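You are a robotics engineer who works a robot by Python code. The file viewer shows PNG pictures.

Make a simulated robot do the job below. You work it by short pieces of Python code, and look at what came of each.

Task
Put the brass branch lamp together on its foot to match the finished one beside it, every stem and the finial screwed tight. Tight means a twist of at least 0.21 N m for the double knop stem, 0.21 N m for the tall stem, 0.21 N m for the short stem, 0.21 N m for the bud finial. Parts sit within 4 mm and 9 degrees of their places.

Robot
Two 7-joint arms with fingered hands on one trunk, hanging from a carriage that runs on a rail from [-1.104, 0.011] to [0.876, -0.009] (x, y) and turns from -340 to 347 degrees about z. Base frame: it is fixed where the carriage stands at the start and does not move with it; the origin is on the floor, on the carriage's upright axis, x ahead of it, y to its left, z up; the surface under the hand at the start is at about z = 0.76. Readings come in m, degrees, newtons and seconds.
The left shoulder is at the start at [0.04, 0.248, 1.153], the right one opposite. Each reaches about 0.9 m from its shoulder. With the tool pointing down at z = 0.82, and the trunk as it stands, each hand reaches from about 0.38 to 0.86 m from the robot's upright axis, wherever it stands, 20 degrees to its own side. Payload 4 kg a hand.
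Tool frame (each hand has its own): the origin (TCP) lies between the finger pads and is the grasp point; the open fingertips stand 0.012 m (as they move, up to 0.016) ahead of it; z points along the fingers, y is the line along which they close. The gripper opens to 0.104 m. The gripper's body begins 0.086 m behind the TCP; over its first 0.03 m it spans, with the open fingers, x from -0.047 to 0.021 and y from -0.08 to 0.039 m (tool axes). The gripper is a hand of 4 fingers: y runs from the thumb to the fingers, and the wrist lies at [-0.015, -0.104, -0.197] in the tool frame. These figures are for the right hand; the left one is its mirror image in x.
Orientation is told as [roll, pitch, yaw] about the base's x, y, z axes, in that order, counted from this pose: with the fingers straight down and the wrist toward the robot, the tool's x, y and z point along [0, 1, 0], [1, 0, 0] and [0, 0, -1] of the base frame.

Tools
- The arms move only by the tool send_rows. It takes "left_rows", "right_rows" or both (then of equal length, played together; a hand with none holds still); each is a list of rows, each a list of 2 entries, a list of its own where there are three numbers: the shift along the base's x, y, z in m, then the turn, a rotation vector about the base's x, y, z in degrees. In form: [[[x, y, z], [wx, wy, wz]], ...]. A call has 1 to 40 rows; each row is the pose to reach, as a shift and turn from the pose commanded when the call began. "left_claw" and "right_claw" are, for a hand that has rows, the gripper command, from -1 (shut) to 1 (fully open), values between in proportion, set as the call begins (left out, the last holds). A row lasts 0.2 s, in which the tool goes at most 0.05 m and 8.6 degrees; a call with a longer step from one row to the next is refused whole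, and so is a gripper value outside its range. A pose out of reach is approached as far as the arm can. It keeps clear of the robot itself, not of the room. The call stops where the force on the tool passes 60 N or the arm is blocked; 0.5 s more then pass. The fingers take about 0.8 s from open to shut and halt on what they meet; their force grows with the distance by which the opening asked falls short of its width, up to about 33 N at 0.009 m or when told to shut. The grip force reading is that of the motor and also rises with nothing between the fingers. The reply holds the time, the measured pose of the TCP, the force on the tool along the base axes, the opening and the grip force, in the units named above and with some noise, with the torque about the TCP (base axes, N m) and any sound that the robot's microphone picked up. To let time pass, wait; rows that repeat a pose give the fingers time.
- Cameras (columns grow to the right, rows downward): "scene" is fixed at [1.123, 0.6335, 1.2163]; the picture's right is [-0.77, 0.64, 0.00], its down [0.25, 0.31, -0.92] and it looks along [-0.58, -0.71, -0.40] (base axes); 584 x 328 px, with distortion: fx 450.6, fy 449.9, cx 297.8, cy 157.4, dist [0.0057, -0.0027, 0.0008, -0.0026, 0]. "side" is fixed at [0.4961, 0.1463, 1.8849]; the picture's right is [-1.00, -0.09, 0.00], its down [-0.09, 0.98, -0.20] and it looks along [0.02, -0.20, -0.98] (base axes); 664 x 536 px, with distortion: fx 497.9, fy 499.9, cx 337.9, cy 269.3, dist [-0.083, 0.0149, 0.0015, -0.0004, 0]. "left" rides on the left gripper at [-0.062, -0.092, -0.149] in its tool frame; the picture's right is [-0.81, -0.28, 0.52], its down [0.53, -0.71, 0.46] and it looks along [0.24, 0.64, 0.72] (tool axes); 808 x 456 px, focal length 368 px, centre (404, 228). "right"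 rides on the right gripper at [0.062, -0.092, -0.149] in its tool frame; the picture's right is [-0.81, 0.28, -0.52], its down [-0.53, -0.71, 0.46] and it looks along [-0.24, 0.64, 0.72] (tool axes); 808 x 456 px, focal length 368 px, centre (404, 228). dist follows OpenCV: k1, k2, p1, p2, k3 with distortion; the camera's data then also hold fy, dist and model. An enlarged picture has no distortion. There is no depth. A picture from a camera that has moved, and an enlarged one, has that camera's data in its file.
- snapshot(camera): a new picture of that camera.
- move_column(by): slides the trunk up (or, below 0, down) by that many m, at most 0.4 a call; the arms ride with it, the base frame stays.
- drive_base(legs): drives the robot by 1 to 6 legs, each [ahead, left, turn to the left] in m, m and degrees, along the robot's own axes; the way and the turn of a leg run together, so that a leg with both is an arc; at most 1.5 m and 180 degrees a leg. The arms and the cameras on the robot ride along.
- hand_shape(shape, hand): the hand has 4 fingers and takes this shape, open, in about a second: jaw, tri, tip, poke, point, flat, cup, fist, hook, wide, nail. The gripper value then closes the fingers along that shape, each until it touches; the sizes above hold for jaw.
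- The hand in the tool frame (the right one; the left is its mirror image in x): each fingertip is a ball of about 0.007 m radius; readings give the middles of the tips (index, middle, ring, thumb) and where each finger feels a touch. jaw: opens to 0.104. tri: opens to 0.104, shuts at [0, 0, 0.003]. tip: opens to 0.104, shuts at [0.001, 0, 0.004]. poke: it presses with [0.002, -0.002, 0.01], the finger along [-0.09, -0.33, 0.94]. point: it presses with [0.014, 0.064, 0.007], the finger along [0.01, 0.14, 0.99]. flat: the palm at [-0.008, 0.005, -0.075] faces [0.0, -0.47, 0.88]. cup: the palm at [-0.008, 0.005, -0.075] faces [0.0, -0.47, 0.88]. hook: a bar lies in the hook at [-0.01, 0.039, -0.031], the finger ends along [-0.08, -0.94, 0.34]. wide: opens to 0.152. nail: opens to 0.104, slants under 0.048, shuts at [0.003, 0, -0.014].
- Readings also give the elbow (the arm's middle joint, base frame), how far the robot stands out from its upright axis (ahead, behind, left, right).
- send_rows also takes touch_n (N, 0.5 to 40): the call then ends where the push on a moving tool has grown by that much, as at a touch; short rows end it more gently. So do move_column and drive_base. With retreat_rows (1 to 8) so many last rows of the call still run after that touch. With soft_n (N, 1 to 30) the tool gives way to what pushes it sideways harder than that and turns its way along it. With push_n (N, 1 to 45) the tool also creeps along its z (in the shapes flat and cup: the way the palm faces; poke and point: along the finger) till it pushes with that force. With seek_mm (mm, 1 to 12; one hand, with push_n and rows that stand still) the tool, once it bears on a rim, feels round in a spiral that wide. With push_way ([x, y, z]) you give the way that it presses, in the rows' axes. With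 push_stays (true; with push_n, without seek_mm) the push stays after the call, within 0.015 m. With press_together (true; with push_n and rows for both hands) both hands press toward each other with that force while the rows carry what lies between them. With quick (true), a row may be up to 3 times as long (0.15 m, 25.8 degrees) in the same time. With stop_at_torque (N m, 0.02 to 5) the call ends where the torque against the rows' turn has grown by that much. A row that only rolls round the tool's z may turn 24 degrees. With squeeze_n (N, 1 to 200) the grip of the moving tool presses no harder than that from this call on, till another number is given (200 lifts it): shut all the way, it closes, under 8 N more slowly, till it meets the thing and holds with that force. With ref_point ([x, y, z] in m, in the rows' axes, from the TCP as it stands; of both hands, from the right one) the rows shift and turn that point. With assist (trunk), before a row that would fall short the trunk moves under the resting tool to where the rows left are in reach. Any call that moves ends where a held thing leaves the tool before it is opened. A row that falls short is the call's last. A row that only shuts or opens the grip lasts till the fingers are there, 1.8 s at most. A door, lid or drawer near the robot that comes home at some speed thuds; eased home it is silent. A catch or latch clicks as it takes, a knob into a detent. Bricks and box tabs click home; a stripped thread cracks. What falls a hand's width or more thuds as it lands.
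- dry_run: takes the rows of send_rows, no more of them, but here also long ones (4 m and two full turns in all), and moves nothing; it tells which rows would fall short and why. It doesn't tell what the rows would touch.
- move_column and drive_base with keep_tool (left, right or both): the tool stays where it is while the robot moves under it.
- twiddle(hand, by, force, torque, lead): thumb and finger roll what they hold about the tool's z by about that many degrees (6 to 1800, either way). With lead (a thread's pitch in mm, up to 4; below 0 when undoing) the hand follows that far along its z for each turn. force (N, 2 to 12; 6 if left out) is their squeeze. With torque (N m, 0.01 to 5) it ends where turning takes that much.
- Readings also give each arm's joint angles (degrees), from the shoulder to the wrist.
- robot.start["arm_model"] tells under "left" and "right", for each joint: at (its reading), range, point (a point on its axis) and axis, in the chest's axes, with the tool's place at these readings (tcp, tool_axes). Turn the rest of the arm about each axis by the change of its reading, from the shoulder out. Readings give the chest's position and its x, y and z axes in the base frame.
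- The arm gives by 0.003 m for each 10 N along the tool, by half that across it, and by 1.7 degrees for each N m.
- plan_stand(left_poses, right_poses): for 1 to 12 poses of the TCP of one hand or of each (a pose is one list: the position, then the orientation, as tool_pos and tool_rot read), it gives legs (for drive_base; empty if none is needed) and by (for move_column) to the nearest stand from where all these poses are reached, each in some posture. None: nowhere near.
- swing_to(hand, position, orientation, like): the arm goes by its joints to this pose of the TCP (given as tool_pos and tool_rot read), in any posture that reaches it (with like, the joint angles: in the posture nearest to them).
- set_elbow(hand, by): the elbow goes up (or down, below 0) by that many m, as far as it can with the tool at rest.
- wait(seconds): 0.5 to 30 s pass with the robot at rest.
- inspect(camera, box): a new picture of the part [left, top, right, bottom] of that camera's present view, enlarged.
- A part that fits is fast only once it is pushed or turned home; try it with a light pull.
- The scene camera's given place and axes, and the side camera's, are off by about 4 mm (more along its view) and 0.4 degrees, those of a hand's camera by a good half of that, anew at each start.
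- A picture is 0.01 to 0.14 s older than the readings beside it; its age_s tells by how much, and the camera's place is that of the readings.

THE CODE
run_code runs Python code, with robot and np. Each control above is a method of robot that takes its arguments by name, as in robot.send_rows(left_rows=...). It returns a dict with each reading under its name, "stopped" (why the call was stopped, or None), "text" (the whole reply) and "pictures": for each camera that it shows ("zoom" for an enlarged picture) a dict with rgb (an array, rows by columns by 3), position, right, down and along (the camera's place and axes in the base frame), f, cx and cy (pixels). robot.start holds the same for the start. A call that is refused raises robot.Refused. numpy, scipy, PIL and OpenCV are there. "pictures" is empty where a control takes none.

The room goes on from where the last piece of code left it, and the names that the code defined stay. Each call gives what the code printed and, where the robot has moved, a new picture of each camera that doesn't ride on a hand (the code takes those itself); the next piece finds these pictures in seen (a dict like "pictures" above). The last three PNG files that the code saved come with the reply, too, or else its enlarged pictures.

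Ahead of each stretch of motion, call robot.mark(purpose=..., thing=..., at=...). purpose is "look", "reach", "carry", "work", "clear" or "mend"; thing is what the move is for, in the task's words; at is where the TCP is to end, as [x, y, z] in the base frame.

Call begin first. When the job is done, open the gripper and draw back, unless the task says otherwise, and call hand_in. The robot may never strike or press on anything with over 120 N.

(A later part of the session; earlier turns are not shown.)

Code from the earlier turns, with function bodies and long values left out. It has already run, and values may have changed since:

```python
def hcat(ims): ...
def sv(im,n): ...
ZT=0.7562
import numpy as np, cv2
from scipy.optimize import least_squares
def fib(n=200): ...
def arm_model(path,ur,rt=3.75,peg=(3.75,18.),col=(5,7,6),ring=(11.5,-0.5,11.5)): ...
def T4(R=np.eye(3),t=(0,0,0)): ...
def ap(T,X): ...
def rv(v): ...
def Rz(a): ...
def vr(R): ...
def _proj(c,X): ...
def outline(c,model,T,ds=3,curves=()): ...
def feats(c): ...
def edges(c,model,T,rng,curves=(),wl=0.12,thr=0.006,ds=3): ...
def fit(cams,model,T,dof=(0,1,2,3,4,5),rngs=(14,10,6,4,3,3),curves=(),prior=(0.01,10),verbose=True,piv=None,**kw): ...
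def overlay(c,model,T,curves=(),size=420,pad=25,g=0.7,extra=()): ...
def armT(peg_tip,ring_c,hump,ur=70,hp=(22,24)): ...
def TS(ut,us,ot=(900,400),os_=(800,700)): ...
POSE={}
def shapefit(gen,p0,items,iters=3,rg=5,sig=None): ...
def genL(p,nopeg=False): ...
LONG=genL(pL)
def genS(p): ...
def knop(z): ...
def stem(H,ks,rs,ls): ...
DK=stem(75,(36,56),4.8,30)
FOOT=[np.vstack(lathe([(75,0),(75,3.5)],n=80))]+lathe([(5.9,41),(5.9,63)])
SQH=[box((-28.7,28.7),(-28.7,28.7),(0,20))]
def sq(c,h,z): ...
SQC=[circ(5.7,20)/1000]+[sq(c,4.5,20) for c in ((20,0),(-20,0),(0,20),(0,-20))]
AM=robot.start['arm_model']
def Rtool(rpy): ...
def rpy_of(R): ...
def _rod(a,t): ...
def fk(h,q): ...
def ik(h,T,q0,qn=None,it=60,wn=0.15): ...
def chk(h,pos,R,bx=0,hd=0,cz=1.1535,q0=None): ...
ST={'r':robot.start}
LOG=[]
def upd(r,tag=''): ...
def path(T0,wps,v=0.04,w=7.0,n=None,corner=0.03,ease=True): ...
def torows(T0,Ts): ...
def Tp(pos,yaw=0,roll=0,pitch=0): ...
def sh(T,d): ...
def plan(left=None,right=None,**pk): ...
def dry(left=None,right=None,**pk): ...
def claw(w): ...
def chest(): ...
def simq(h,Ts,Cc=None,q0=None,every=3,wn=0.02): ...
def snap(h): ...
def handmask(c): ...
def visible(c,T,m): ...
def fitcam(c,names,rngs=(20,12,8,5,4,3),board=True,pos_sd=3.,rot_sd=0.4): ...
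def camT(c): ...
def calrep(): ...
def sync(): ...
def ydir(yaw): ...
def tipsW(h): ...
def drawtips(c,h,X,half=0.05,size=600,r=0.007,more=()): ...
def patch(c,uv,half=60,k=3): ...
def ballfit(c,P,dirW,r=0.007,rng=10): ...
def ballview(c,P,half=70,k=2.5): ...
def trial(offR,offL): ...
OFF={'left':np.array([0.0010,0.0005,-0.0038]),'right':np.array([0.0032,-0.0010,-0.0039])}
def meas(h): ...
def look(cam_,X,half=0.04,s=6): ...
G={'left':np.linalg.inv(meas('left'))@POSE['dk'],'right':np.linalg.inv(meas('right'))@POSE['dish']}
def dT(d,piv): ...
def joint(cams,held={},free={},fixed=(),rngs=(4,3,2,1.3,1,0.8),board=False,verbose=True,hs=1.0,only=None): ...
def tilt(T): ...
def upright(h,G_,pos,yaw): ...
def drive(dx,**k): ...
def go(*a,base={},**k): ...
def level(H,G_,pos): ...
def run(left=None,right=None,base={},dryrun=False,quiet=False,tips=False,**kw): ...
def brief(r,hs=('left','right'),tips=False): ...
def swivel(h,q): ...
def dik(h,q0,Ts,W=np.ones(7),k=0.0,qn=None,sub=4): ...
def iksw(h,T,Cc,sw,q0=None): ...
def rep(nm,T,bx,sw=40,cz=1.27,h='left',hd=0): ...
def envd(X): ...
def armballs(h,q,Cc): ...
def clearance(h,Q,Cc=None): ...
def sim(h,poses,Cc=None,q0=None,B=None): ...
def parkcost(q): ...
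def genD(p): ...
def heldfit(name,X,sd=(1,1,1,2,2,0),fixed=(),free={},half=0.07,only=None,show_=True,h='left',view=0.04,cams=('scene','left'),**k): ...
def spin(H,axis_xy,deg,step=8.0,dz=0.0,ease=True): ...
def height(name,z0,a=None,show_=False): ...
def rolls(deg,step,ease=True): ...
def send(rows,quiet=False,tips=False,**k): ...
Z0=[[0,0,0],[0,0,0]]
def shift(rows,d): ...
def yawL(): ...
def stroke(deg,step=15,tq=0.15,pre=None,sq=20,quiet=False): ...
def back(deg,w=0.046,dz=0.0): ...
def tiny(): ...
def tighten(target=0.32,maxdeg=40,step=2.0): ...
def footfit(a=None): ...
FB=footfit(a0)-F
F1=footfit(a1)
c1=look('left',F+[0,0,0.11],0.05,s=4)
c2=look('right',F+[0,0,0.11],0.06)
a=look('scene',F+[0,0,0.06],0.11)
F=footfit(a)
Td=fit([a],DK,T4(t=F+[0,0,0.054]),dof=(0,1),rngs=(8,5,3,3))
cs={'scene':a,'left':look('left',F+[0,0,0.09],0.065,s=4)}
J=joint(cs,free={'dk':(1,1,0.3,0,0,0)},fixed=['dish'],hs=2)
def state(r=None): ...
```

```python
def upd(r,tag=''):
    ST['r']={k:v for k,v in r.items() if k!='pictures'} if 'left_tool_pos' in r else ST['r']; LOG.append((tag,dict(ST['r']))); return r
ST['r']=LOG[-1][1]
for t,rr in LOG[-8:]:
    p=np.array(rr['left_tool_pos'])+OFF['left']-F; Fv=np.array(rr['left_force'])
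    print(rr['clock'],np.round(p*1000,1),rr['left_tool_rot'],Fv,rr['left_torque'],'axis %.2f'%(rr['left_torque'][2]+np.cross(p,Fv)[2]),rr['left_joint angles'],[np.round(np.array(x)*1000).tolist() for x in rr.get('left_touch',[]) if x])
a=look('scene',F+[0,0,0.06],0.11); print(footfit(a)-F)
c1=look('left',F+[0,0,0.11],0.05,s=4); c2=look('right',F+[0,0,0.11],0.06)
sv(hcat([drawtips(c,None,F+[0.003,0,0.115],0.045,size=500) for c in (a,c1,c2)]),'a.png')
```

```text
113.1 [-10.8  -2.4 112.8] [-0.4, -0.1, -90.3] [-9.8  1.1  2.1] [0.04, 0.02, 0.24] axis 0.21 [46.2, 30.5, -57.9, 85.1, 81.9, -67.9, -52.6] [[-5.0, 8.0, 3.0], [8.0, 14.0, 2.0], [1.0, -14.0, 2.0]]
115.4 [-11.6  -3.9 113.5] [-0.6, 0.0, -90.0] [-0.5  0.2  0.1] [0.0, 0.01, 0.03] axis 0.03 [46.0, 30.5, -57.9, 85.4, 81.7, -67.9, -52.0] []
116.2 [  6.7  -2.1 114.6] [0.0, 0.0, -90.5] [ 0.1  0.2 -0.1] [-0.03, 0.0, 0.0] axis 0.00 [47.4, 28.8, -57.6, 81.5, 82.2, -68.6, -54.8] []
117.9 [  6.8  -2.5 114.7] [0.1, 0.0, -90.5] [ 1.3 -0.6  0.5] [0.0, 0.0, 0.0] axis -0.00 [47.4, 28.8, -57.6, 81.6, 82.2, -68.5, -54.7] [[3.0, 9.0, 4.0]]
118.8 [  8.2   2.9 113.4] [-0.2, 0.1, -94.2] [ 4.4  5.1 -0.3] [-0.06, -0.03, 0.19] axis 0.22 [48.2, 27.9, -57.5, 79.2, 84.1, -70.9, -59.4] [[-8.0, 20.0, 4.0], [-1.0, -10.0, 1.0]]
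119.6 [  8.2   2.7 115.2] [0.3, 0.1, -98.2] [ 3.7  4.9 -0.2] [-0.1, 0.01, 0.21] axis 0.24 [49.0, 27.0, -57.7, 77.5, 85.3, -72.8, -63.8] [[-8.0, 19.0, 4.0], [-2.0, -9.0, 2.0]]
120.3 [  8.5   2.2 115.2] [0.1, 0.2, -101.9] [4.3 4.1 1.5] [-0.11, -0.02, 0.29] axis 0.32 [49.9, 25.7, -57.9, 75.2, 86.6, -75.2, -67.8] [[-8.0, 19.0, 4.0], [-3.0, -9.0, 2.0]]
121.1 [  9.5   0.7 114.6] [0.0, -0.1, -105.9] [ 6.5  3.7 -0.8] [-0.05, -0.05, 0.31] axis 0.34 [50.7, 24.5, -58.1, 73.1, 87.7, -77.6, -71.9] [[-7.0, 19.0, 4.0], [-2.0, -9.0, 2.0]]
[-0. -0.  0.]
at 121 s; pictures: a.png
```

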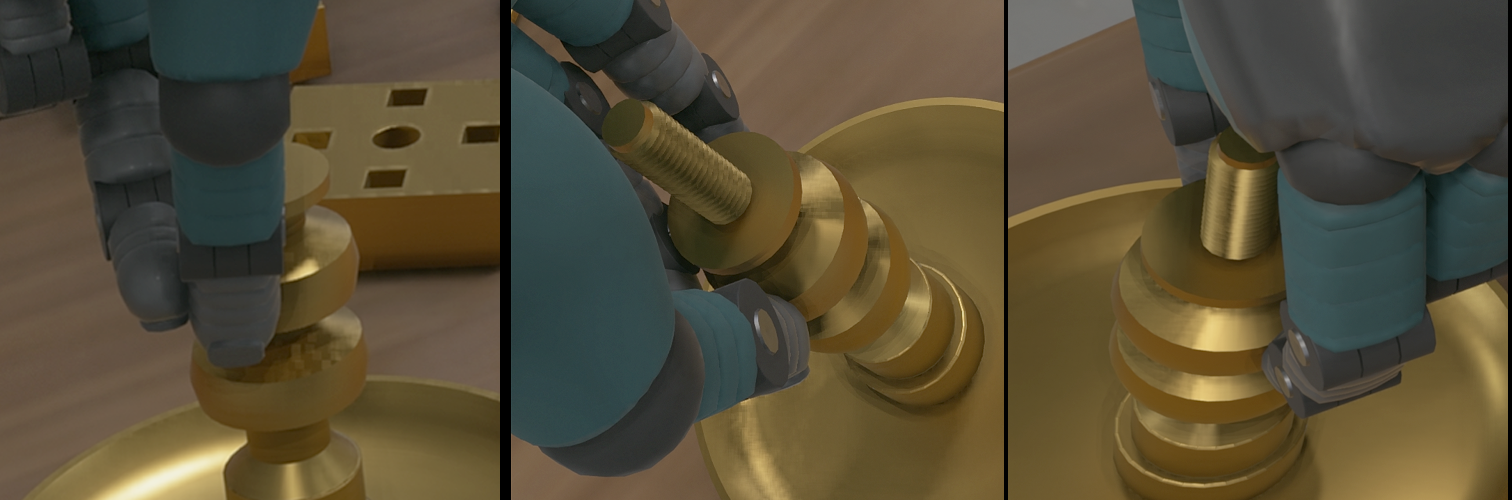

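```python
def fingerballs(h,T):
    sx=1 if h=='right' else -1
    return [(ap(T,np.array(p)*[sx,1,1]),r_,'finger') for p,r_ in (([0,0.032,0],0.018),([0,0.05,-0.035],0.022),([0,-0.034,0],0.011),([0,-0.04,-0.04],0.015),([-0.028,0.015,-0.04],0.018))]
_envd=envd
def clearance(h,Q,Cc=None):
    Cc=chest() if Cc is None else Cc; best={}
    o='right' if h=='left' else 'left'; qo=ST['r'][o+'_joint angles']; OB=armballs(o,qo,Cc)+fingerballs(o,Cc@fk(o,qo)[0]); OP=np.array([b[0] for b in OB]); OR=np.array([b[1] for b in OB])
    for i,q in enumerate(np.atleast_2d(Q)):
        B=armballs(h,q,Cc); X=np.array([b[0] for b in B]); d=envd(X); rs=np.array([b[1] for b in B])
        for k,v in d.items():
            j=np.argmin(v-rs)
            if k not in best or (v-rs)[j]<best[k][0]: best[k]=(round(float((v-rs)[j]),3),B[j][2],i)
        B=B+fingerballs(h,Cc@fk(h,q)[0]); X=np.array([b[0] for b in B]); rs=np.array([b[1] for b in B])
        dd=np.linalg.norm(X[:,None]-OP[None],axis=2)-rs[:,None]-OR[None]; j,k=np.unravel_index(dd.argmin(),dd.shape)
        if 'other' not in best or dd[j,k]<best['other'][0]: best['other']=(round(float(dd[j,k]),3),B[j][2]+'/'+OB[k][2],i)
    return {k:v for k,v in best.items() if v[0]<0.05}
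def yawof(T): return np.degrees(np.arctan2(T[1,0],T[0,0]))
H=meas('left'); hub=POSE['sq']; yh=yawof(hub)
Tg=Tp(hub[:3,3]+[0,0,0.0160],yh)
p_=[H]*2+path(H,[sh(H,[0,0,0.075]),Tp([0.80,-0.02,0.90],-55),sh(Tg,[0,0,0.06]),sh(Tg,[0,0,0.035])])
Q=sim('left',p_)
if run(left=p_,dryrun=True):
    robot.mark(purpose='reach',thing='square hub',at=Tg[:3,3].tolist())
    r=run(left=p_,left_claw=claw(0.076))
    cs={'left':look('left',hub[:3,3]+[0,0,0.01],0.07,s=3),'scene':look('scene',hub[:3,3]+[0,0,0.02],0.06)}
    J=joint(cs,fixed=['sq'],hs=2.5,rngs=(6,4,3,2,1.3,1))
    sv(hcat([drawtips(J['C'][k],None,hub[:3,3]+[0,0,0.03],0.07,size=450,more=[(SQH,hub,SQC)]) for k in cs]),'a.png')
```

```text
sim left [ 29.  11. -70.  97.   9. -67.  40.] e 0.000 sw 37 min j2 11 elb [0.57 0.28 0.99] {}
19 rows: every row is in reach
   left rows 19 err mm [-4.1 -0.7 -1.8] deg [-0.1  0.3 -1.1]
t=127.4  {'left joints allow a turn': [120.0, -50.0], 'stands out': [0.591, 0.094, 0.346, 0.38], 'chest position': [0.3628, -0.004, 1.2674], 'stops so far': 2}
  left tool_pos=[0.7747,-0.12,0.8092] tool_rot=[-0.3,0.2,-35.6] force=[-0.5,-0.6,0.5] torque=[0.02,-0.01,0.02] width=0.0772 finger_force=0.1 joint angles=[28.4,10.8,-69.3,97.5,9.1,-67.1,37.7] elbow=[0.5657,0.2805,0.9872]
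   left/sq 400/525 0.08 | scene/sq 362/437 0.17
    h left [ 2.3 -0.4 -2.4  0.   0.   0.1] sd [0.2 0.1 0.3 0.1 0.1 0.1]
at 127 s; pictures: scene, side, a.png
```

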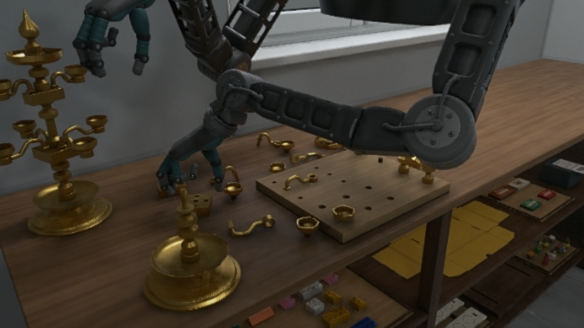

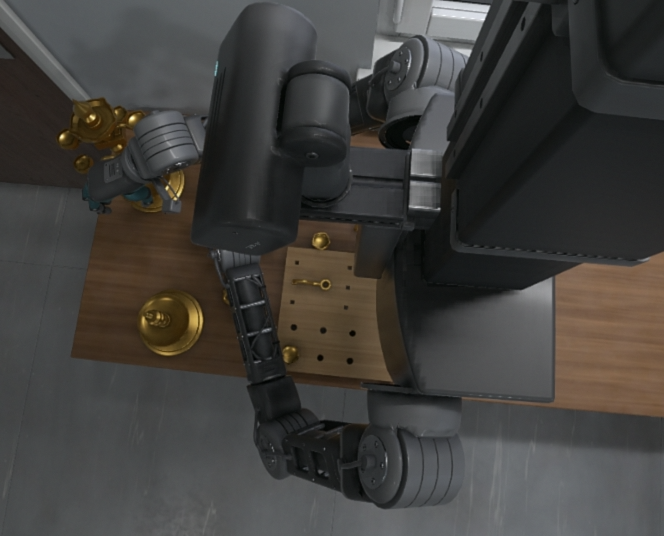

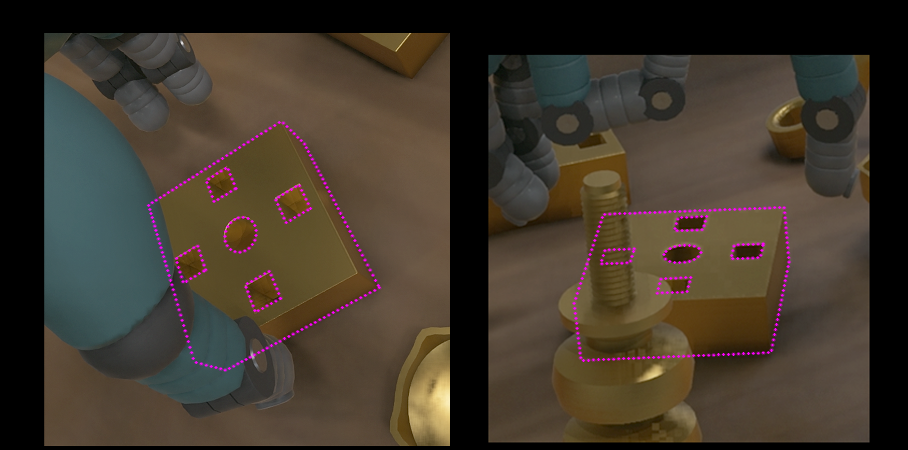

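```python
def lampfit(parts=('dish','dk'),guess=None):
    global F
    g=F if guess is None else np.array(guess)
    a=look('scene',g+[0,0,0.06],0.115); t=look('side',g+[0,0,0.02],0.1)
    Tf=fit([a],FOOT[:1],T4(t=g+FB),dof=(0,1),rngs=(30,20,12,8,4,3),verbose=False); F1=Tf[:3,3]-FB
    T2=fit([t],FOOT[:1],T4(t=F1),dof=(0,1),rngs=(8,4,3),verbose=False)
    print('foot',F1,'moved',np.round((F1-F)*1000,1),'top cam diff',np.round((T2[:3,3]-F1)*1000,1))
    for n in ONLAMP: POSE[n]=sh(POSE[n],F1-F)
    F=F1; return a,t
ONLAMP=['foot','stud','dish','dk']
a,t=lampfit(guess=F+[-0.003,0.011,0])
Td=fit([a,t],DK,POSE['dk'],dof=(0,1,2),rngs=(8,5,3,3)); print((Td[:3,3]-F)*1000)
sv(hcat([overlay(a,FOOT[:1],sh(POSE['foot'],FB)),overlay(a,DK,Td),overlay(t,DK,Td)]),'a.png')
H=J['H']['left']
r=run(left=path(H,[sh(Tg,[0,0,0.018]),Tg],v=0.015),base={'left':H},left_claw=claw(0.070))
r=send([Z0,Z0,Z0],left_claw=-1,squeeze_n=24,tips=True)
```

```text
foot [0.8872 0.0784 0.7562] moved [-4.1 12.7  0. ] top cam diff [ 1.3 -0.1  0. ]
  fit ['389/406 med 1.02', '157/169 med 0.62'] sd [0.07 0.1  0.11]
[-0.1745 -0.3053 54.3854]
   left rows 5 err mm [-1.4 -1.1  3.9] deg [ 0.2 -0.   0.4]
t=128.6  {'left joints allow a turn': [140.0, -50.0], 'stands out': [0.591, 0.094, 0.344, 0.38], 'chest position': [0.3628, -0.004, 1.2674], 'stops so far': 2}
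  left tool_pos=[0.7774,-0.1204,0.7799] tool_rot=[0.2,0.1,-34.1] force=[0.2,-0.5,0.1] torque=[0.01,-0.01,0.01] width=0.0685 finger_force=0.0 joint angles=[27.7,10.1,-70.7,93.2,6.5,-63.8,40.0] elbow=[0.5635,0.2745,0.9849]
t=130.4  {'left joints allow a turn': [140.0, -50.0], 'stands out': [0.591, 0.094, 0.344, 0.38], 'chest position': [0.3628, -0.0038, 1.2674], 'stops so far': 2}
  left tool_pos=[0.7768,-0.1201,0.7796] tool_rot=[0.2,0.1,-34.1] force=[0.0,0.8,0.7] mean force=[0.09,0.33,-0.07] torque=[0.01,0.05,0.05] width=0.0483 finger_force=23.8 shape=tri fingertips=[[-0.009,0.0333,0.0044],[0.0085,0.0335,0.0043],[0.0252,-0.0075,-0.0632],[-0.0007,-0.0324,0.0026]] touch=[[-0.0089,0.0288,0.0041],[0.008,0.0289,0.0036],None,[-0.0006,-0.0288,0.0031]] joint angles=[27.7,10.1,-70.7,93.3,6.5,-63.9,40.1] elbow=[0.5626,0.275,0.9866]
at 130 s; pictures: scene, side, a.png
```

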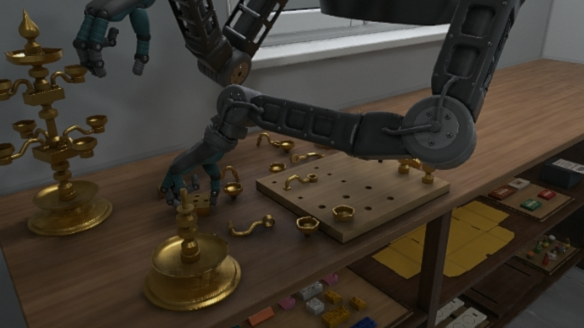

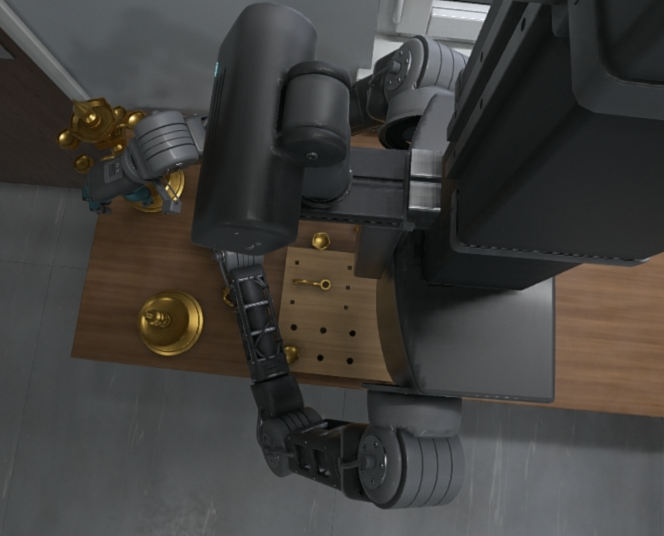

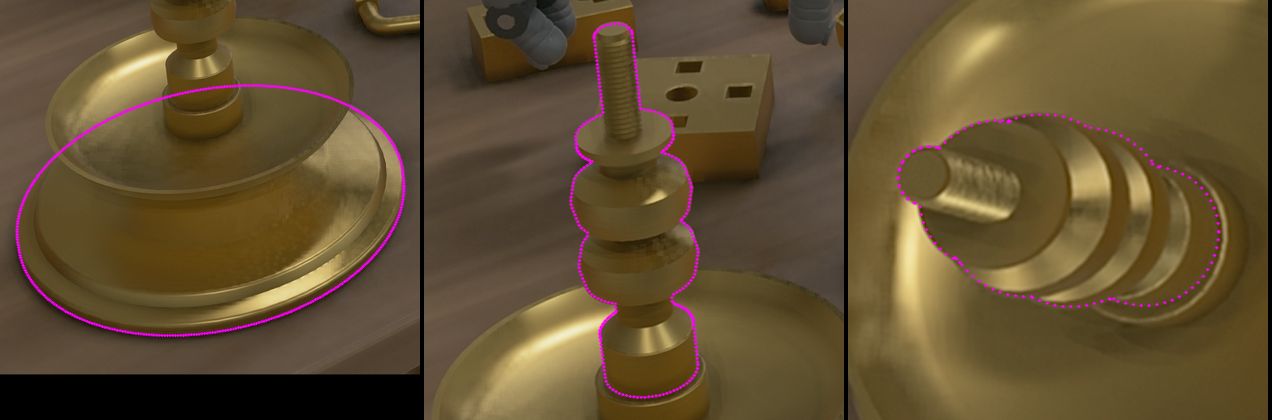

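```python
F[:2]=Td[:2,3]; 
for n in ONLAMP: POSE[n][:2,3]=F[:2]
POSE['dk'][2,3]=F[2]+0.0542
H=meas('left'); G['left']=np.linalg.inv(sh(H,[0.0018,0,-0.002]))@POSE['sq']; print(G['left'][:3,3])
def place(G_,R,pos): return T4(R,pos)@np.linalg.inv(G_)
ZH=0.0542+0.075
Tt=place(G['left'],Rz(-70.7),F+[0,0,ZH+0.030+0.010])
p_=path(H,[sh(H,[0,0,0.05]),Tp([0.83,0.0,0.945],-58),sh(Tt,[0,0,0.008]),Tt],v=0.035,corner=0.04)
Q=sim('left',p_); print([np.round((T@G['left'])[:3,3]-F,3).tolist() for T in p_[5:]])
if run(left=p_,dryrun=True):
    robot.mark(purpose='carry',thing='square hub',at=Tt[:3,3].tolist())
    r=run(left=p_,tips=True)
    J=heldfit('sq',F+[0,0,ZH+0.02],sd=(2,2,2,3,3,3),fixed=['dk'],half=0.07,view=0.06,hs=2,rngs=(6,4,3,2,1.3,1,0.8)); print(yawof(J['W']['left']))
```

```text
[ 0.0007 -0.0002  0.0176]
  sim left [ 47.  37. -54.  99.  72. -66. -24.] e 0.000 sw 59 min j2 10 elb [0.61 0.42 1.09] {'table': (0.046, 'knuckle', 0)}
[[-0.078, -0.127, 0.122], [-0.07, -0.107, 0.141], [-0.06, -0.087, 0.159], [-0.047, -0.065, 0.17], [-0.031, -0.042, 0.174], [-0.009, -0.012, 0.176], [-0.001, -0.001, 0.174], [0.0, 0.0, 0.169]]
13 rows: every row is in reach
   left rows 13 err mm [-0.9 -0.1  1. ] deg [-0.2 -0.1 -0.1]
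t=133.5  {'left joints allow a turn': [150.0, -110.0], 'stands out': [0.591, 0.094, 0.504, 0.38], 'chest position': [0.364, -0.0037, 1.2683], 'stops so far': 2}
  left tool_pos=[0.8845,0.077,0.9478] tool_rot=[0.2,-0.1,-70.4] force=[-1.0,-0.5,-5.4] torque=[0.02,-0.04,0.01] width=0.0473 finger_force=23.8 shape=tri fingertips=[[-0.009,0.0333,0.0044],[0.0085,0.0327,0.0051],[0.0264,-0.0033,-0.0665],[-0.0008,-0.0344,0.0024]] touch=[[-0.009,0.0285,0.0042],[0.0093,0.0289,0.0043],None,[-0.0003,-0.0289,0.0034]] joint angles=[45.7,36.5,-52.2,100.0,71.4,-67.6,-24.2] elbow=[0.6113,0.4209,1.0889]
   scene/left 365/454 0.12 | scene/dk 240/302 0.24 | left/left 277/515 0.08 | left/dk 75/233 0.21
    h left [ 3.3  1.9 -0.7 -0.  -0.   0. ] sd [0.3 0.3 0.4 0.1 0.1 0.1]
    g left [ 0.3 -0.9 -1.7 -1.5 -0.   0.1] sd [0.2 0.1 0.4 0.2 0.2 0.2]
   sq rel F [  1.4   1.  167.8] tilt [1.3 0.7]
-70.66867411666315
at 133 s; pictures: scene, side, a.png
```

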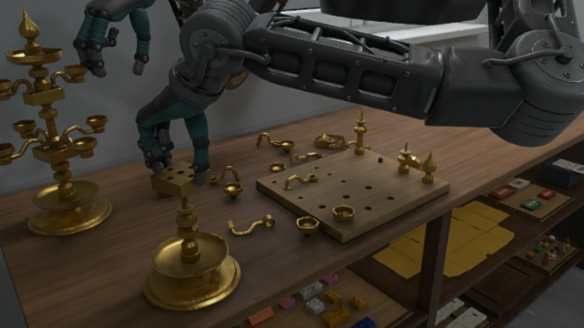

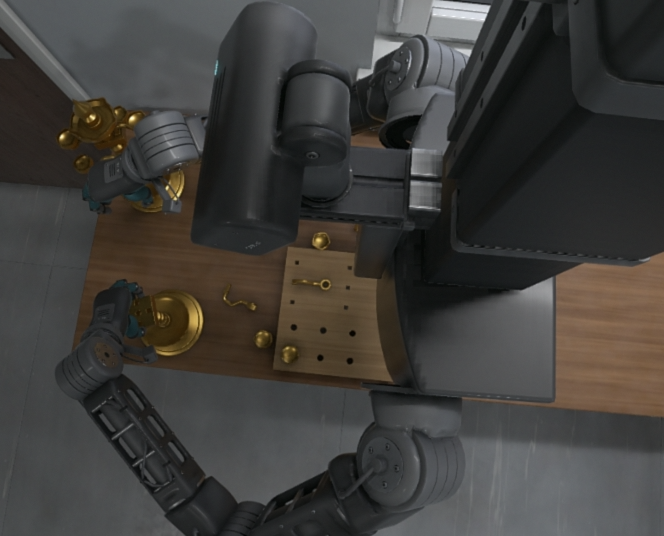

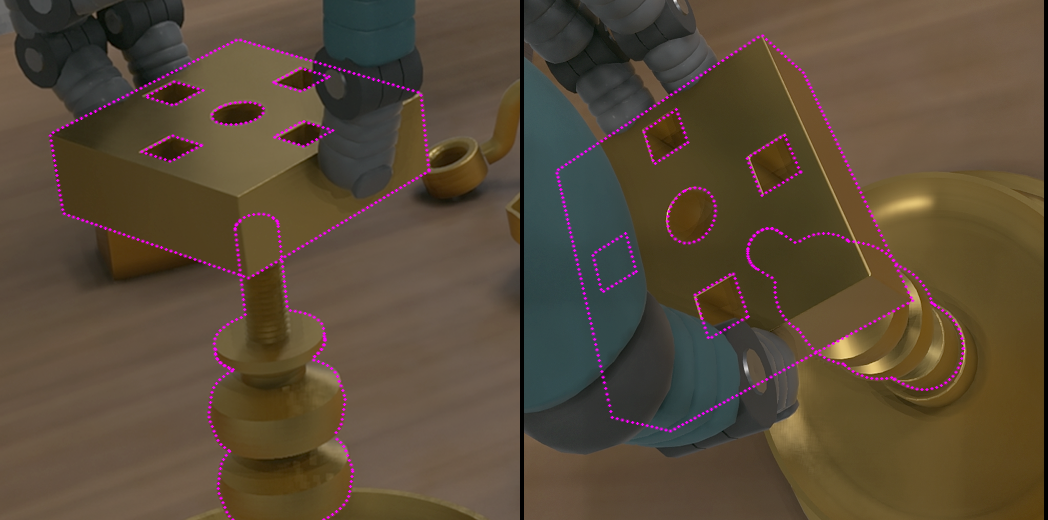

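```python
G['left']=J['G']['left']; H=J['H']['left']
Ta=place(G['left'],Rz(-70.7),F+[0,0,ZH+0.034]); Tb=place(G['left'],Rz(-70.7),F+[0,0,ZH-0.004])
p_=path(H,[Ta],n=2,ease=False)+path(Ta,[Tb],n=10,ease=False)
r=run(left=p_,base={'left':H},touch_n=4,tips=True)
J=heldfit('sq',F+[0,0,ZH+0.0],sd=(2,2,2,3,3,3),fixed=['dk'],half=0.07,view=0.06,hs=2); print(yawof(J['W']['left']),ZH)
```

```text
left rows 12 err mm [-3.6 -1.8  4.6] deg [-0.1  0.2  0. ]
t=136.6 STOP: stopped in row 12 (left hand): the force on the tool changed by as much as was asked; the commanded pose now lies on the row's line, as far along as t {'left joints allow a turn': [150.0, -120.0], 'stands out': [0.591, 0.094, 0.502, 0.38], 'chest position': [0.364, -0.0037, 1.2683], 'stops so far': 2}
  left tool_pos=[0.8823,0.0758,0.9091] tool_rot=[1.5,0.1,-70.4] force=[-0.3,0.0,-2.9] torque=[0.0,-0.03,0.03] width=0.0472 finger_force=24.1 shape=tri fingertips=[[-0.009,0.0333,0.0044],[0.0085,0.0327,0.0051],[0.0264,-0.0033,-0.0665],[-0.0008,-0.0344,0.0024]] touch=[[-0.0087,0.0293,0.004],[0.0088,0.0284,0.0036],None,[-0.0011,-0.0292,0.0028]] joint angles=[42.7,36.1,-53.8,98.6,68.1,-63.7,-25.9] elbow=[0.6018,0.4182,1.0752]
   scene/left 367/458 0.12 | scene/dk 183/359 0.22 | left/left 264/515 0.08 | left/dk 50/252 0.33
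    h left [ 3.4  1.4 -0.2 -0.  -0.   0. ] sd [0.3 0.3 0.4 0.1 0.1 0.1]
    g left [-0.2 -0.1  0.1 -0.  -0.2  0.2] sd [0.3 0.2 0.4 0.2 0.2 0.2]
   sq rel F [ -0.5  -0.3 129.6] tilt [0.1 0.3]
-70.42504537221889 0.12919999999999998
at 137 s; pictures: scene, side, a.png
```

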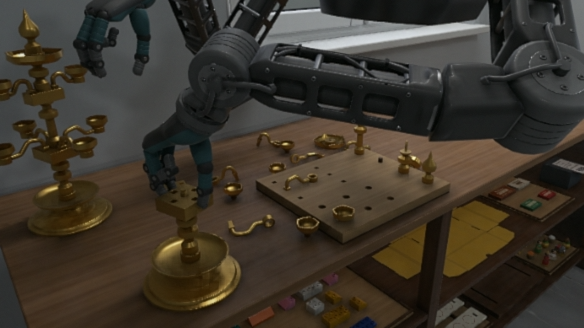

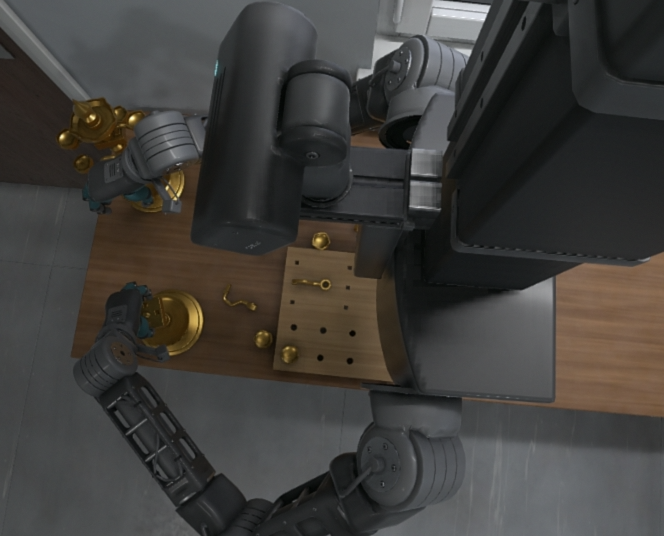

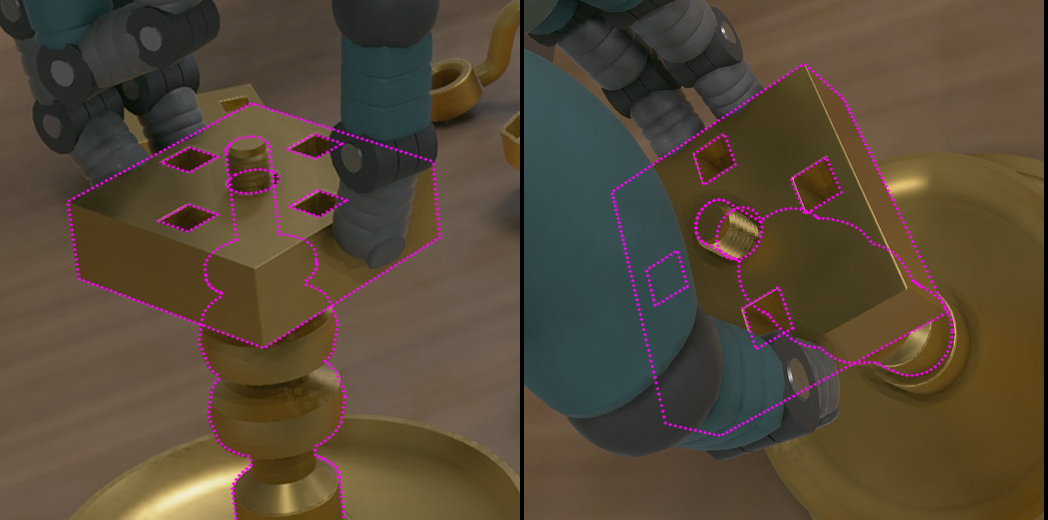

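```python
POSE['sq']=T4(Rz(19.5),F+[0,0,0.1294]); ONLAMP.append('sq'); HUBZ=0.1494
def slot(th,hub='sq'):
    T=POSE[hub]; y=yawof(T); k=round((th-y)/90); R=Rz(y+90*k); return T4(R,T[:3,3]+R@[0.0203,0,0]+[0,0,0.020])
def gripT(ctr,x,y,tipz=0.0035):
    x=np.array(x,float);y=np.array(y,float);x/=np.linalg.norm(x);y/=np.linalg.norm(y);z=np.cross(x,y)
    return T4(np.c_[x,y,z],np.array(ctr)/1000-tipz*z)
gTop=gripT([53,0,6.5],[1,0,0],[0,0,1])     # fingers on top
gBot=gripT([52,0,6.5],[-1,0,0],[0,0,-1])   # fingers below
s_=np.array([19.5,0,-17.5]); gSlB=gripT([33.5,0,15],-s_,[-17.5,0,-19.5]); gSlT=gripT([33.5,0,15],s_,[17.5,0,19.5])
def allik(h,T,Cc,n=14):
    rg=np.array(AM[h]['range']); Tl=np.linalg.inv(Cc)@T; out=[]; rs=np.random.RandomState(0)
    for i in range(n):
        qi=np.r_[30,25,-30,90,rs.uniform(-150,150),rs.uniform(-90,90),rs.uniform(-160,160)]
        def f(q):
            Fk=fk(h,q)[0]; return np.r_[(Fk[:3,3]-Tl[:3,3])*1000,vr(Fk[:3,:3]@Tl[:3,:3].T)*3,(swivel(h,q)-40)*0.05]
        s=least_squares(f,qi,bounds=(rg[:,0]+3,rg[:,1]-3),max_nfev=40)
        if np.linalg.norm(s.fun[:6])<1 and not any(np.abs(s.x-o).max()<10 for o in out): out.append(s.x)
    return out
def rep2(nm,T,bx,cz=1.35):
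    Cc=T4(t=[bx,0,cz]); print(nm,'bx',bx,'tcp',np.round(T[:3,3],3),'z',np.round(T[:3,2],2))
    for q in allik('left',T,Cc,8): P=ap(Cc,fk('left',q)[1]); print('     ',np.round(q),'sw %.0f'%swivel('left',q),'elb',np.round(P[3],2),'wr',np.round(P[5],2),clearance('left',q,Cc))
rep2('A4 pick bot',POSE['A4']@gBot,0.3); rep2('A4 pick top',POSE['A4']@gTop,0.25); rep2('A3 pick top',POSE['A3']@gTop,0.15)
rep2('bot 109',slot(109)@gBot,0.25); rep2('bot 19',slot(19)@gBot,0.55); rep2('top 19',slot(19)@gTop,0.45); rep2('top 19',slot(19)@gTop,0.45,1.15); rep2('slB 109',slot(109)@gSlB,0.25); rep2('slT 19',slot(19)@gSlT,0.4);rep2('slT 109',slot(109)@gSlT,0.25)
```

```text
A4 pick bot bx 0.3 tcp [0.721 0.02  0.77 ] z [-0.13 -0.14 -0.98]
      [  28.   13.  -48.   59. -100.   72.   88.] sw 40 elb [0.51 0.3  1.08] wr [0.79 0.14 0.94] {'table': (0.028, 'knuckle', 0)}
      [ 28.  13. -48.  59.  81. -72. -92.] sw 40 elb [0.51 0.3  1.08] wr [0.79 0.14 0.94] {'table': (0.028, 'knuckle', 0)}
A4 pick top bx 0.25 tcp [0.72 0.02 0.77] z [-0.13 -0.14 -0.98]
      [ 22. -11. -38.  58. 161.  94. -71.] sw 6 elb [0.43 0.17 1.07] wr [ 0.7  -0.04  0.98] {'table': (0.025, 'knuckle', 0)}
      [ 35.  -1. -66.  58.  13. -95. 125.] sw 40 elb [0.49 0.22 1.09] wr [ 0.7  -0.04  0.98] {'table': (0.025, 'knuckle', 0)}
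      [  38.    0.  -72.   58. -161.   94.  -52.] sw 47 elb [0.5  0.22 1.1 ] wr [ 0.7  -0.04  0.98] {'table': (0.025, 'knuckle', 0)}
A3 pick top bx 0.15 tcp [ 0.462 -0.174  0.769] z [ 0.13  0.15 -0.98]
      [  30.    0.  -81.   73. -142.   52.  151.] sw 40 elb [0.36 0.22 1.07] wr [ 0.46 -0.1   0.98] {'table': (0.025, 'knuckle', 0), 'tall': (0.021, 'cam', 0)}
      [ 30.   0. -81.  73.  38. -53. -29.] sw 40 elb [0.36 0.22 1.07] wr [ 0.46 -0.1   0.98] {'table': (0.025, 'knuckle', 0), 'tall': (0.021, 'cam', 0)}
      [  69.  -12. -133.   74. -118.   22. -169.] sw 108 elb [0.47 0.16 1.22] wr [ 0.46 -0.1   0.98] {'table': (0.025, 'knuckle', 0), 'tall': (0.021, 'cam', 0)}
bot 109 bx 0.25 tcp [0.86  0.145 0.912] z [0.94 0.33 0.  ]
      [ 19.  12. -46.  84. 152.  68.  74.] sw 28 elb [0.41 0.3  1.05] wr [0.68 0.07 1.02] {}
      [ 25.  17. -57.  84. -22. -71. -99.] sw 40 elb [0.44 0.32 1.07] wr [0.68 0.07 1.02] {}
      [ 25.  17. -57.  84. 158.  71.  81.] sw 40 elb [0.44 0.32 1.07] wr [0.68 0.07 1.02] {}
bot 19 bx 0.55 tcp [0.954 0.106 0.912] z [ 0.33 -0.94  0.  ]
      [ -11.   40.  -23.  110. -104.   46.  -62.] sw 51 elb [0.57 0.45 1.09] wr [0.87 0.29 1.02] {}
      [-14.  33. -17. 110.  72. -53. 116.] sw 42 elb [0.55 0.42 1.07] wr [0.87 0.29 1.02] {}
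      [  3.  54. -44. 110.  85. -31. 122.] sw 71 elb [0.62 0.5  1.14] wr [0.87 0.29 1.02] {}
      [  65.   60. -120.  110. -161.   -4.   32.] sw 110 elb [0.75 0.51 1.26] wr [0.87 0.29 1.02] {}
top 19 bx 0.45 tcp [0.955 0.106 0.912] z [ 0.33 -0.94  0.  ]
top 19 bx 0.45 tcp [0.955 0.106 0.912] z [ 0.33 -0.94  0.  ]
      [ 10.  28. -23.  85. -14.  65.  61.] sw 40 elb [0.57 0.39 0.87] wr [0.9  0.3  0.81] {'table': (0.035, 'cam', 0)}
      [  27.   45.  -57.   85. -161.  -65. -142.] sw 71 elb [0.62 0.46 0.94] wr [0.9  0.3  0.81] {'table': (0.035, 'cam', 0)}
slB 109 bx 0.25 tcp [0.866 0.128 0.921] z [0.94 0.33 0.  ]
      [ 19.  23. -51.  90. -26. -43. -65.] sw 40 elb [0.41 0.36 1.07] wr [0.66 0.12 1.01] {}
      [ 19.  23. -51.  90. 154.  43. 115.] sw 40 elb [0.41 0.36 1.06] wr [0.66 0.12 1.01] {}
      [ 12.  18. -41.  90. -26. -39. -76.] sw 29 elb [0.38 0.33 1.05] wr [0.66 0.12 1.01] {}
slT 19 bx 0.4 tcp [0.937 0.099 0.921] z [ 0.33 -0.94  0.  ]
      [ 15.  17. -34.  50.  -0.  66.  74.] sw 40 elb [0.55 0.33 1.05] wr [0.82 0.27 0.83] {'table': (0.038, 'wrist', 0)}
      [  21.   23.  -52.   50. -161.  -67. -114.] sw 58 elb [0.57 0.35 1.07] wr [0.82 0.27 0.83] {'table': (0.037, 'wrist', 0)}
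slT 109 bx 0.25 tcp [0.866 0.128 0.921] z [0.94 0.33 0.  ]
at 137 s; pictures: none, as the robot has not moved
```

```python
nB=np.array([0.353,0,0.935]); tB=np.array([0.935,0,-0.353]); B_=np.array([43.0,0,6.7])
def vgrip(T,side,along=0.0,h=0.0092):
    """upright hand over the bend of a lying arm; side=-1: fingers on the underside"""
    y=T[:3,:3]@nB*side; c=ap(T,(B_+1.8*nB+along*tB)/1000); return Tp([c[0],c[1],ZT+h+0.0035],np.degrees(np.arctan2(y[1],y[0])))
Tg=vgrip(POSE['A4'],-1); print(Tg[:3,3],rpy_of(Tg[:3,:3]))
Gp=np.linalg.inv(Tg)@POSE['A4']; rep2('place',place(Gp,slot(109)[:3,:3],slot(109)[:3,3]),0.364)
robot.mark(purpose='clear',thing='square hub',at=(meas('left')[:3,3]+[0,0,0.083]).tolist())
r=send([Z0],quiet=True,left_claw=claw(0.074))
r=upd(robot.move_column(by=0.083)); sync(); brief(r)
H=meas('left'); p_=path(H,[Tp([0.76,0.04,0.93],-82),sh(Tg,[0,0,0.07]),sh(Tg,[0,0,0.035])]); Q=sim('left',p_)
if run(left=p_,dryrun=True):
    robot.mark(purpose='reach',thing='long arm lying by the foot',at=Tg[:3,3].tolist())
    r=run(left=p_,left_claw=claw(0.028),tips=True)
    X=ap(POSE['A4'],[0.035,0,0.005]); cs={'left':look('left',X,0.065,s=3),'scene':look('scene',X+[0,0,0.01],0.065)}
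    J=joint(cs,free={'A4':(1,1,0.3,0.5,0.5,1)},hs=3,rngs=(7,5,3,2,1.3,1))
    sv(hcat([drawtips(J['C'][k],None,X+[0,0,0.02],0.07,size=450,more=[(LONG,J['P']['A4'],())]) for k in cs]),'a.png')
```

```text
[0.7289 0.0185 0.7689] [  0.       0.     -87.6126]
place bx 0.364 tcp [0.862 0.137 0.913] z [0.95 0.26 0.18]
      [ 10.  31. -62. 103. -44. -60. -70.] sw 40 elb [0.47 0.39 1.07] wr [0.65 0.1  0.98] {}
      [  6.  30. -57. 103. 135.  58. 107.] sw 36 elb [0.45 0.39 1.06] wr [0.65 0.1  0.98] {}
      [ -8.  18. -39. 103. -51. -46. -87.] sw 15 elb [0.39 0.33 1.04] wr [0.65 0.1  0.98] {}
t=139.4  {'stands out': [0.591, 0.094, 0.502, 0.38], 'chest position': [0.3631, -0.0032, 1.351], 'stops so far': 2}
  left tool_pos=[0.8842,0.0756,0.9922] tool_rot=[1.5,0.1,-70.4] force=[0.3,0.2,-0.9] torque=[0.01,-0.03,0.0] width=0.0748 finger_force=0.0 joint angles=[42.7,36.2,-54.0,98.4,68.2,-63.5,-26.0] elbow=[0.6023,0.4181,1.1603]
  right tool_pos=[0.8913,-0.0994,1.1475] tool_rot=[-1.4,-8.7,12.3] force=[0.1,0.6,0.7] torque=[0.0,0.01,-0.01] width=0.051 finger_force=0.1 joint angles=[27.8,13.5,-26.3,123.1,10.3,-97.6,21.9] elbow=[0.5802,-0.3132,1.0798]
  sim left [ 26.  33. -67.  95.  62. -48. -42.] e 0.000 sw 56 min j2 33 elb [0.54 0.4  1.1 ] {}
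10 rows: every row is in reach
   left rows 10 err mm [-2.2 -0.5  1.5] deg [ 0.2 -0.2 -0.2]
t=141.9  {'left joints allow a turn': [170.0, -120.0], 'stands out': [0.591, 0.094, 0.48, 0.38], 'chest position': [0.3632, -0.0031, 1.351], 'stops so far': 2}
  left tool_pos=[0.7257,0.0175,0.8092] tool_rot=[0.2,0.2,-87.8] force=[0.3,0.0,-0.6] torque=[0.06,0.0,0.01] width=0.0268 finger_force=0.1 shape=tri fingertips=[[-0.0096,0.0209,0.0045],[0.0083,0.021,0.0038],[0.0249,-0.0066,-0.0562],[-0.0008,-0.0223,0.0026]] joint angles=[25.7,33.1,-66.9,96.9,60.7,-48.5,-41.4] elbow=[0.5354,0.3985,1.0957]
   left/A4 184/384 0.11 | scene/A4 372/373 0.16
    h left [ 0.7  0.6 -0.2  0.  -0.   0. ] sd [0.4 0.5 0.8 0.1 0.1 0.1]
    p A4 [-0.2 -0.4 -0.  -0.1 -0.1  0.2] sd [0.2 0.4 0.3 0.3 0.2 0.2]
at 142 s; pictures: scene, side, a.png
```

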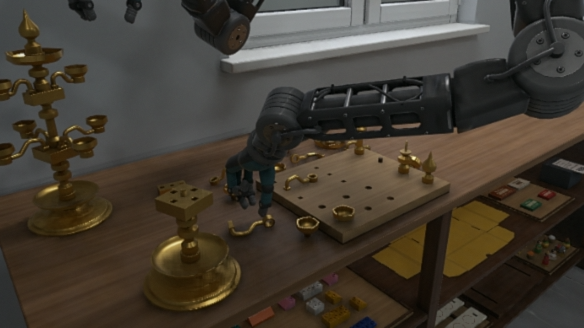

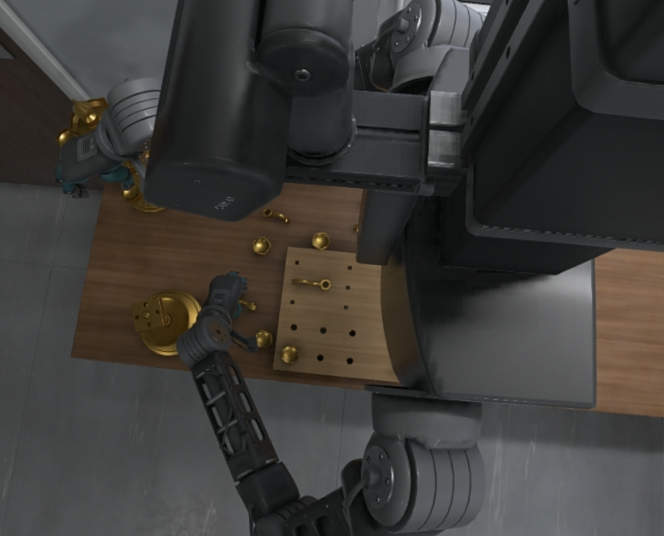

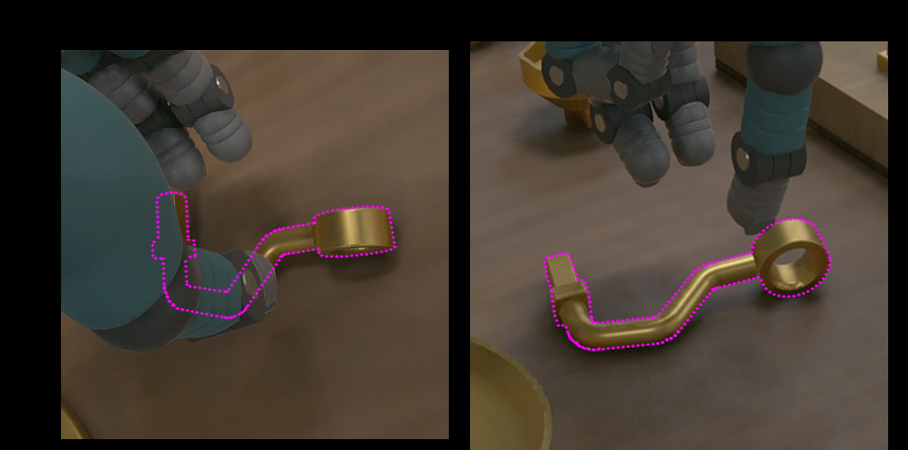

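```python
POSE['A4']=J['P']['A4']; Tg=vgrip(POSE['A4'],-1); H=J['H']['left']
Ta=sh(Tg,[0,0,0.018]); Tb=sh(Tg,[0,0,0.004]); p_=path(H,[Ta,Tb],n=7,ease=False,corner=0.005)+path(Tb,[sh(Tg,[0,0,-0.004])],n=5,ease=False)
r=run(left=p_,base={'left':H},touch_n=2.5,tips=True)
X=ap(POSE['A4'],[0.035,0,0.005]); cs={'left':look('left',X,0.06,s=3),'scene':look('scene',X+[0,0,0.01],0.06)}
J=joint(cs,free={'A4':(1,1,0.3,0.5,0.5,1)},hs=2); Hh=J['H']['left']; print('tips in arm frame',np.round(ap(np.linalg.inv(J['P']['A4'])@Hh,np.array(r['left_fingertips']))*1000,1),'TCP h',Hh[2,3]-ZT)
sv(hcat([drawtips(J['C'][k],'left',X+[0,0,0.005],0.055,size=450,more=[(LONG,J['P']['A4'],())]) for k in cs]),'a.png')
```

```text
left rows 12 err mm [ 0.6 -0.   3.7] deg [-0.4  0.1  0.2]
t=144.6 STOP: stopped in row 11 (left hand): the force on the tool changed by as much as was asked; the commanded pose now lies on the row's line, as far along as t {'left joints allow a turn': [160.0, -110.0], 'stands out': [0.591, 0.094, 0.468, 0.38], 'chest position': [0.3632, -0.0031, 1.351], 'stops so far': 2}
  left tool_pos=[0.7282,0.0175,0.7724] tool_rot=[-0.1,-0.4,-87.2] force=[-0.7,-0.6,0.5] torque=[-0.02,0.01,-0.04] width=0.0268 finger_force=0.1 shape=tri fingertips=[[-0.0096,0.0209,0.0045],[0.0083,0.021,0.0038],[0.0249,-0.0066,-0.0562],[-0.0008,-0.0223,0.0026]] joint angles=[24.6,30.4,-67.5,89.7,62.8,-44.9,-46.5] elbow=[0.5372,0.385,1.086]
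   left/A4 171/375 0.13 | scene/A4 319/374 0.22
    h left [ 0.7  1.1 -0.4  0.  -0.  -0. ] sd [0.4 0.7 0.9 0.1 0.1 0.1]
    p A4 [-0.1 -0.1 -0.1 -0.  -0.2  0.2] sd [0.2 0.4 0.3 0.4 0.3 0.4]
tips in arm frame [[ 43.8  -4.8 -12.4]
 [ 27.2  -1.9  -6.3]
 [ 26.2  62.9  14.8]
 [ 51.6   3.9  30.2]] TCP h 0.01197707785277169
at 145 s; pictures: scene, side, a.png
```

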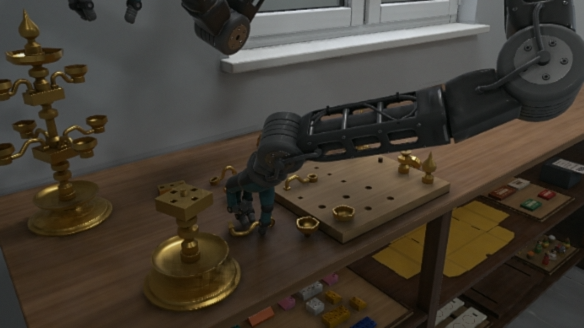

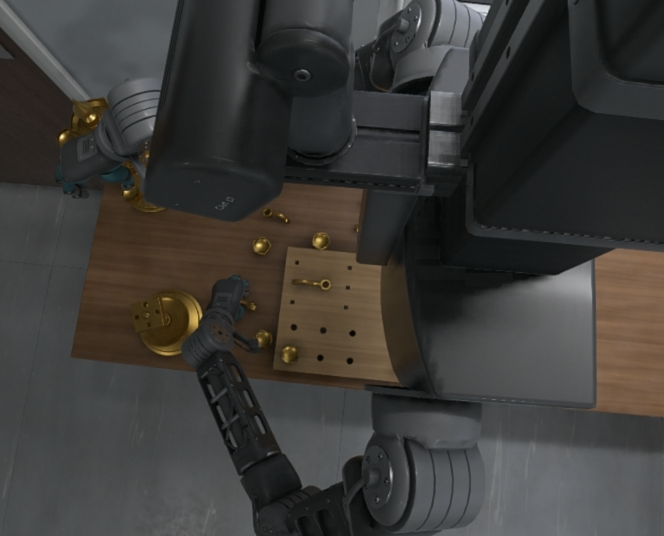

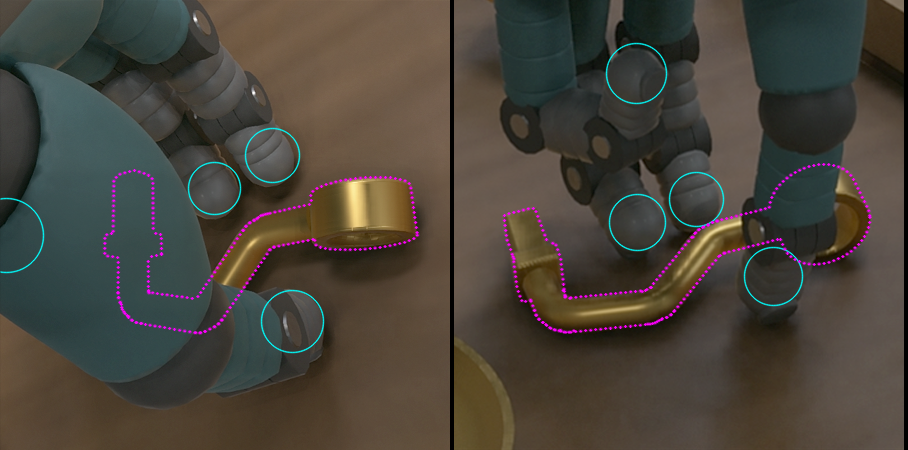

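```python
POSE['A4']=J['P']['A4']
def grab(sq,dz=0.0):
    rows=[[[0,0,dz],[0,0,0]]]*2
    r=send(rows,quiet=True,left_claw=-1,squeeze_n=sq)
    if r['left_finger_force']<0.8*min(sq,33): r=upd(robot.wait(seconds=0.5))
    print('  grip',r['left_finger_force'],r['left_width'],'tips',np.round(np.array(r['left_fingertips'])*1000,1).tolist(),'touch',[x and np.round(np.array(x)*1000,1).tolist() for x in r.get('left_touch',[])],r['left_force']); return r
r=grab(14,0.0007)
G['left']=np.linalg.inv(sh(Hh,[0,0,0.0007]))@POSE['A4']
J=heldfit('A4',X,sd=(3,3,3,10,5,5),half=0.06,view=0.055,hs=1.5); print(np.round(vr(J['W']['left'][:3,:3]@POSE['A4'][:3,:3].T),1))
```

```text
grip 9.8 0.0 tips [[-9.1, 5.7, 5.0], [8.6, 6.8, 3.1], [24.9, -6.1, -63.8], [-0.4, -9.9, 3.4]] touch [[-6.0, 2.1, 4.4], [7.6, 1.6, 4.5], None, [0.5, -4.6, 3.9]] [-0.4, 0.2, -0.3]
   scene/left 296/366 0.19 | left/left 129/367 0.17
    h left [-0.2  0.4 -0.3  0.  -0.   0. ] sd [0.7 0.9 0.9 0.1 0.1 0.1]
    g left [-0.9 -0.4 -0.4 -4.6 -6.3  0.6] sd [0.5 1.  0.4 0.5 0.4 0.4]
   A4 rel F [-121.7  -84.5    6.5] tilt [104.   96.5]
[ 3.8 -1.8 -6.6]
at 147 s; pictures: scene, side, a.png
```

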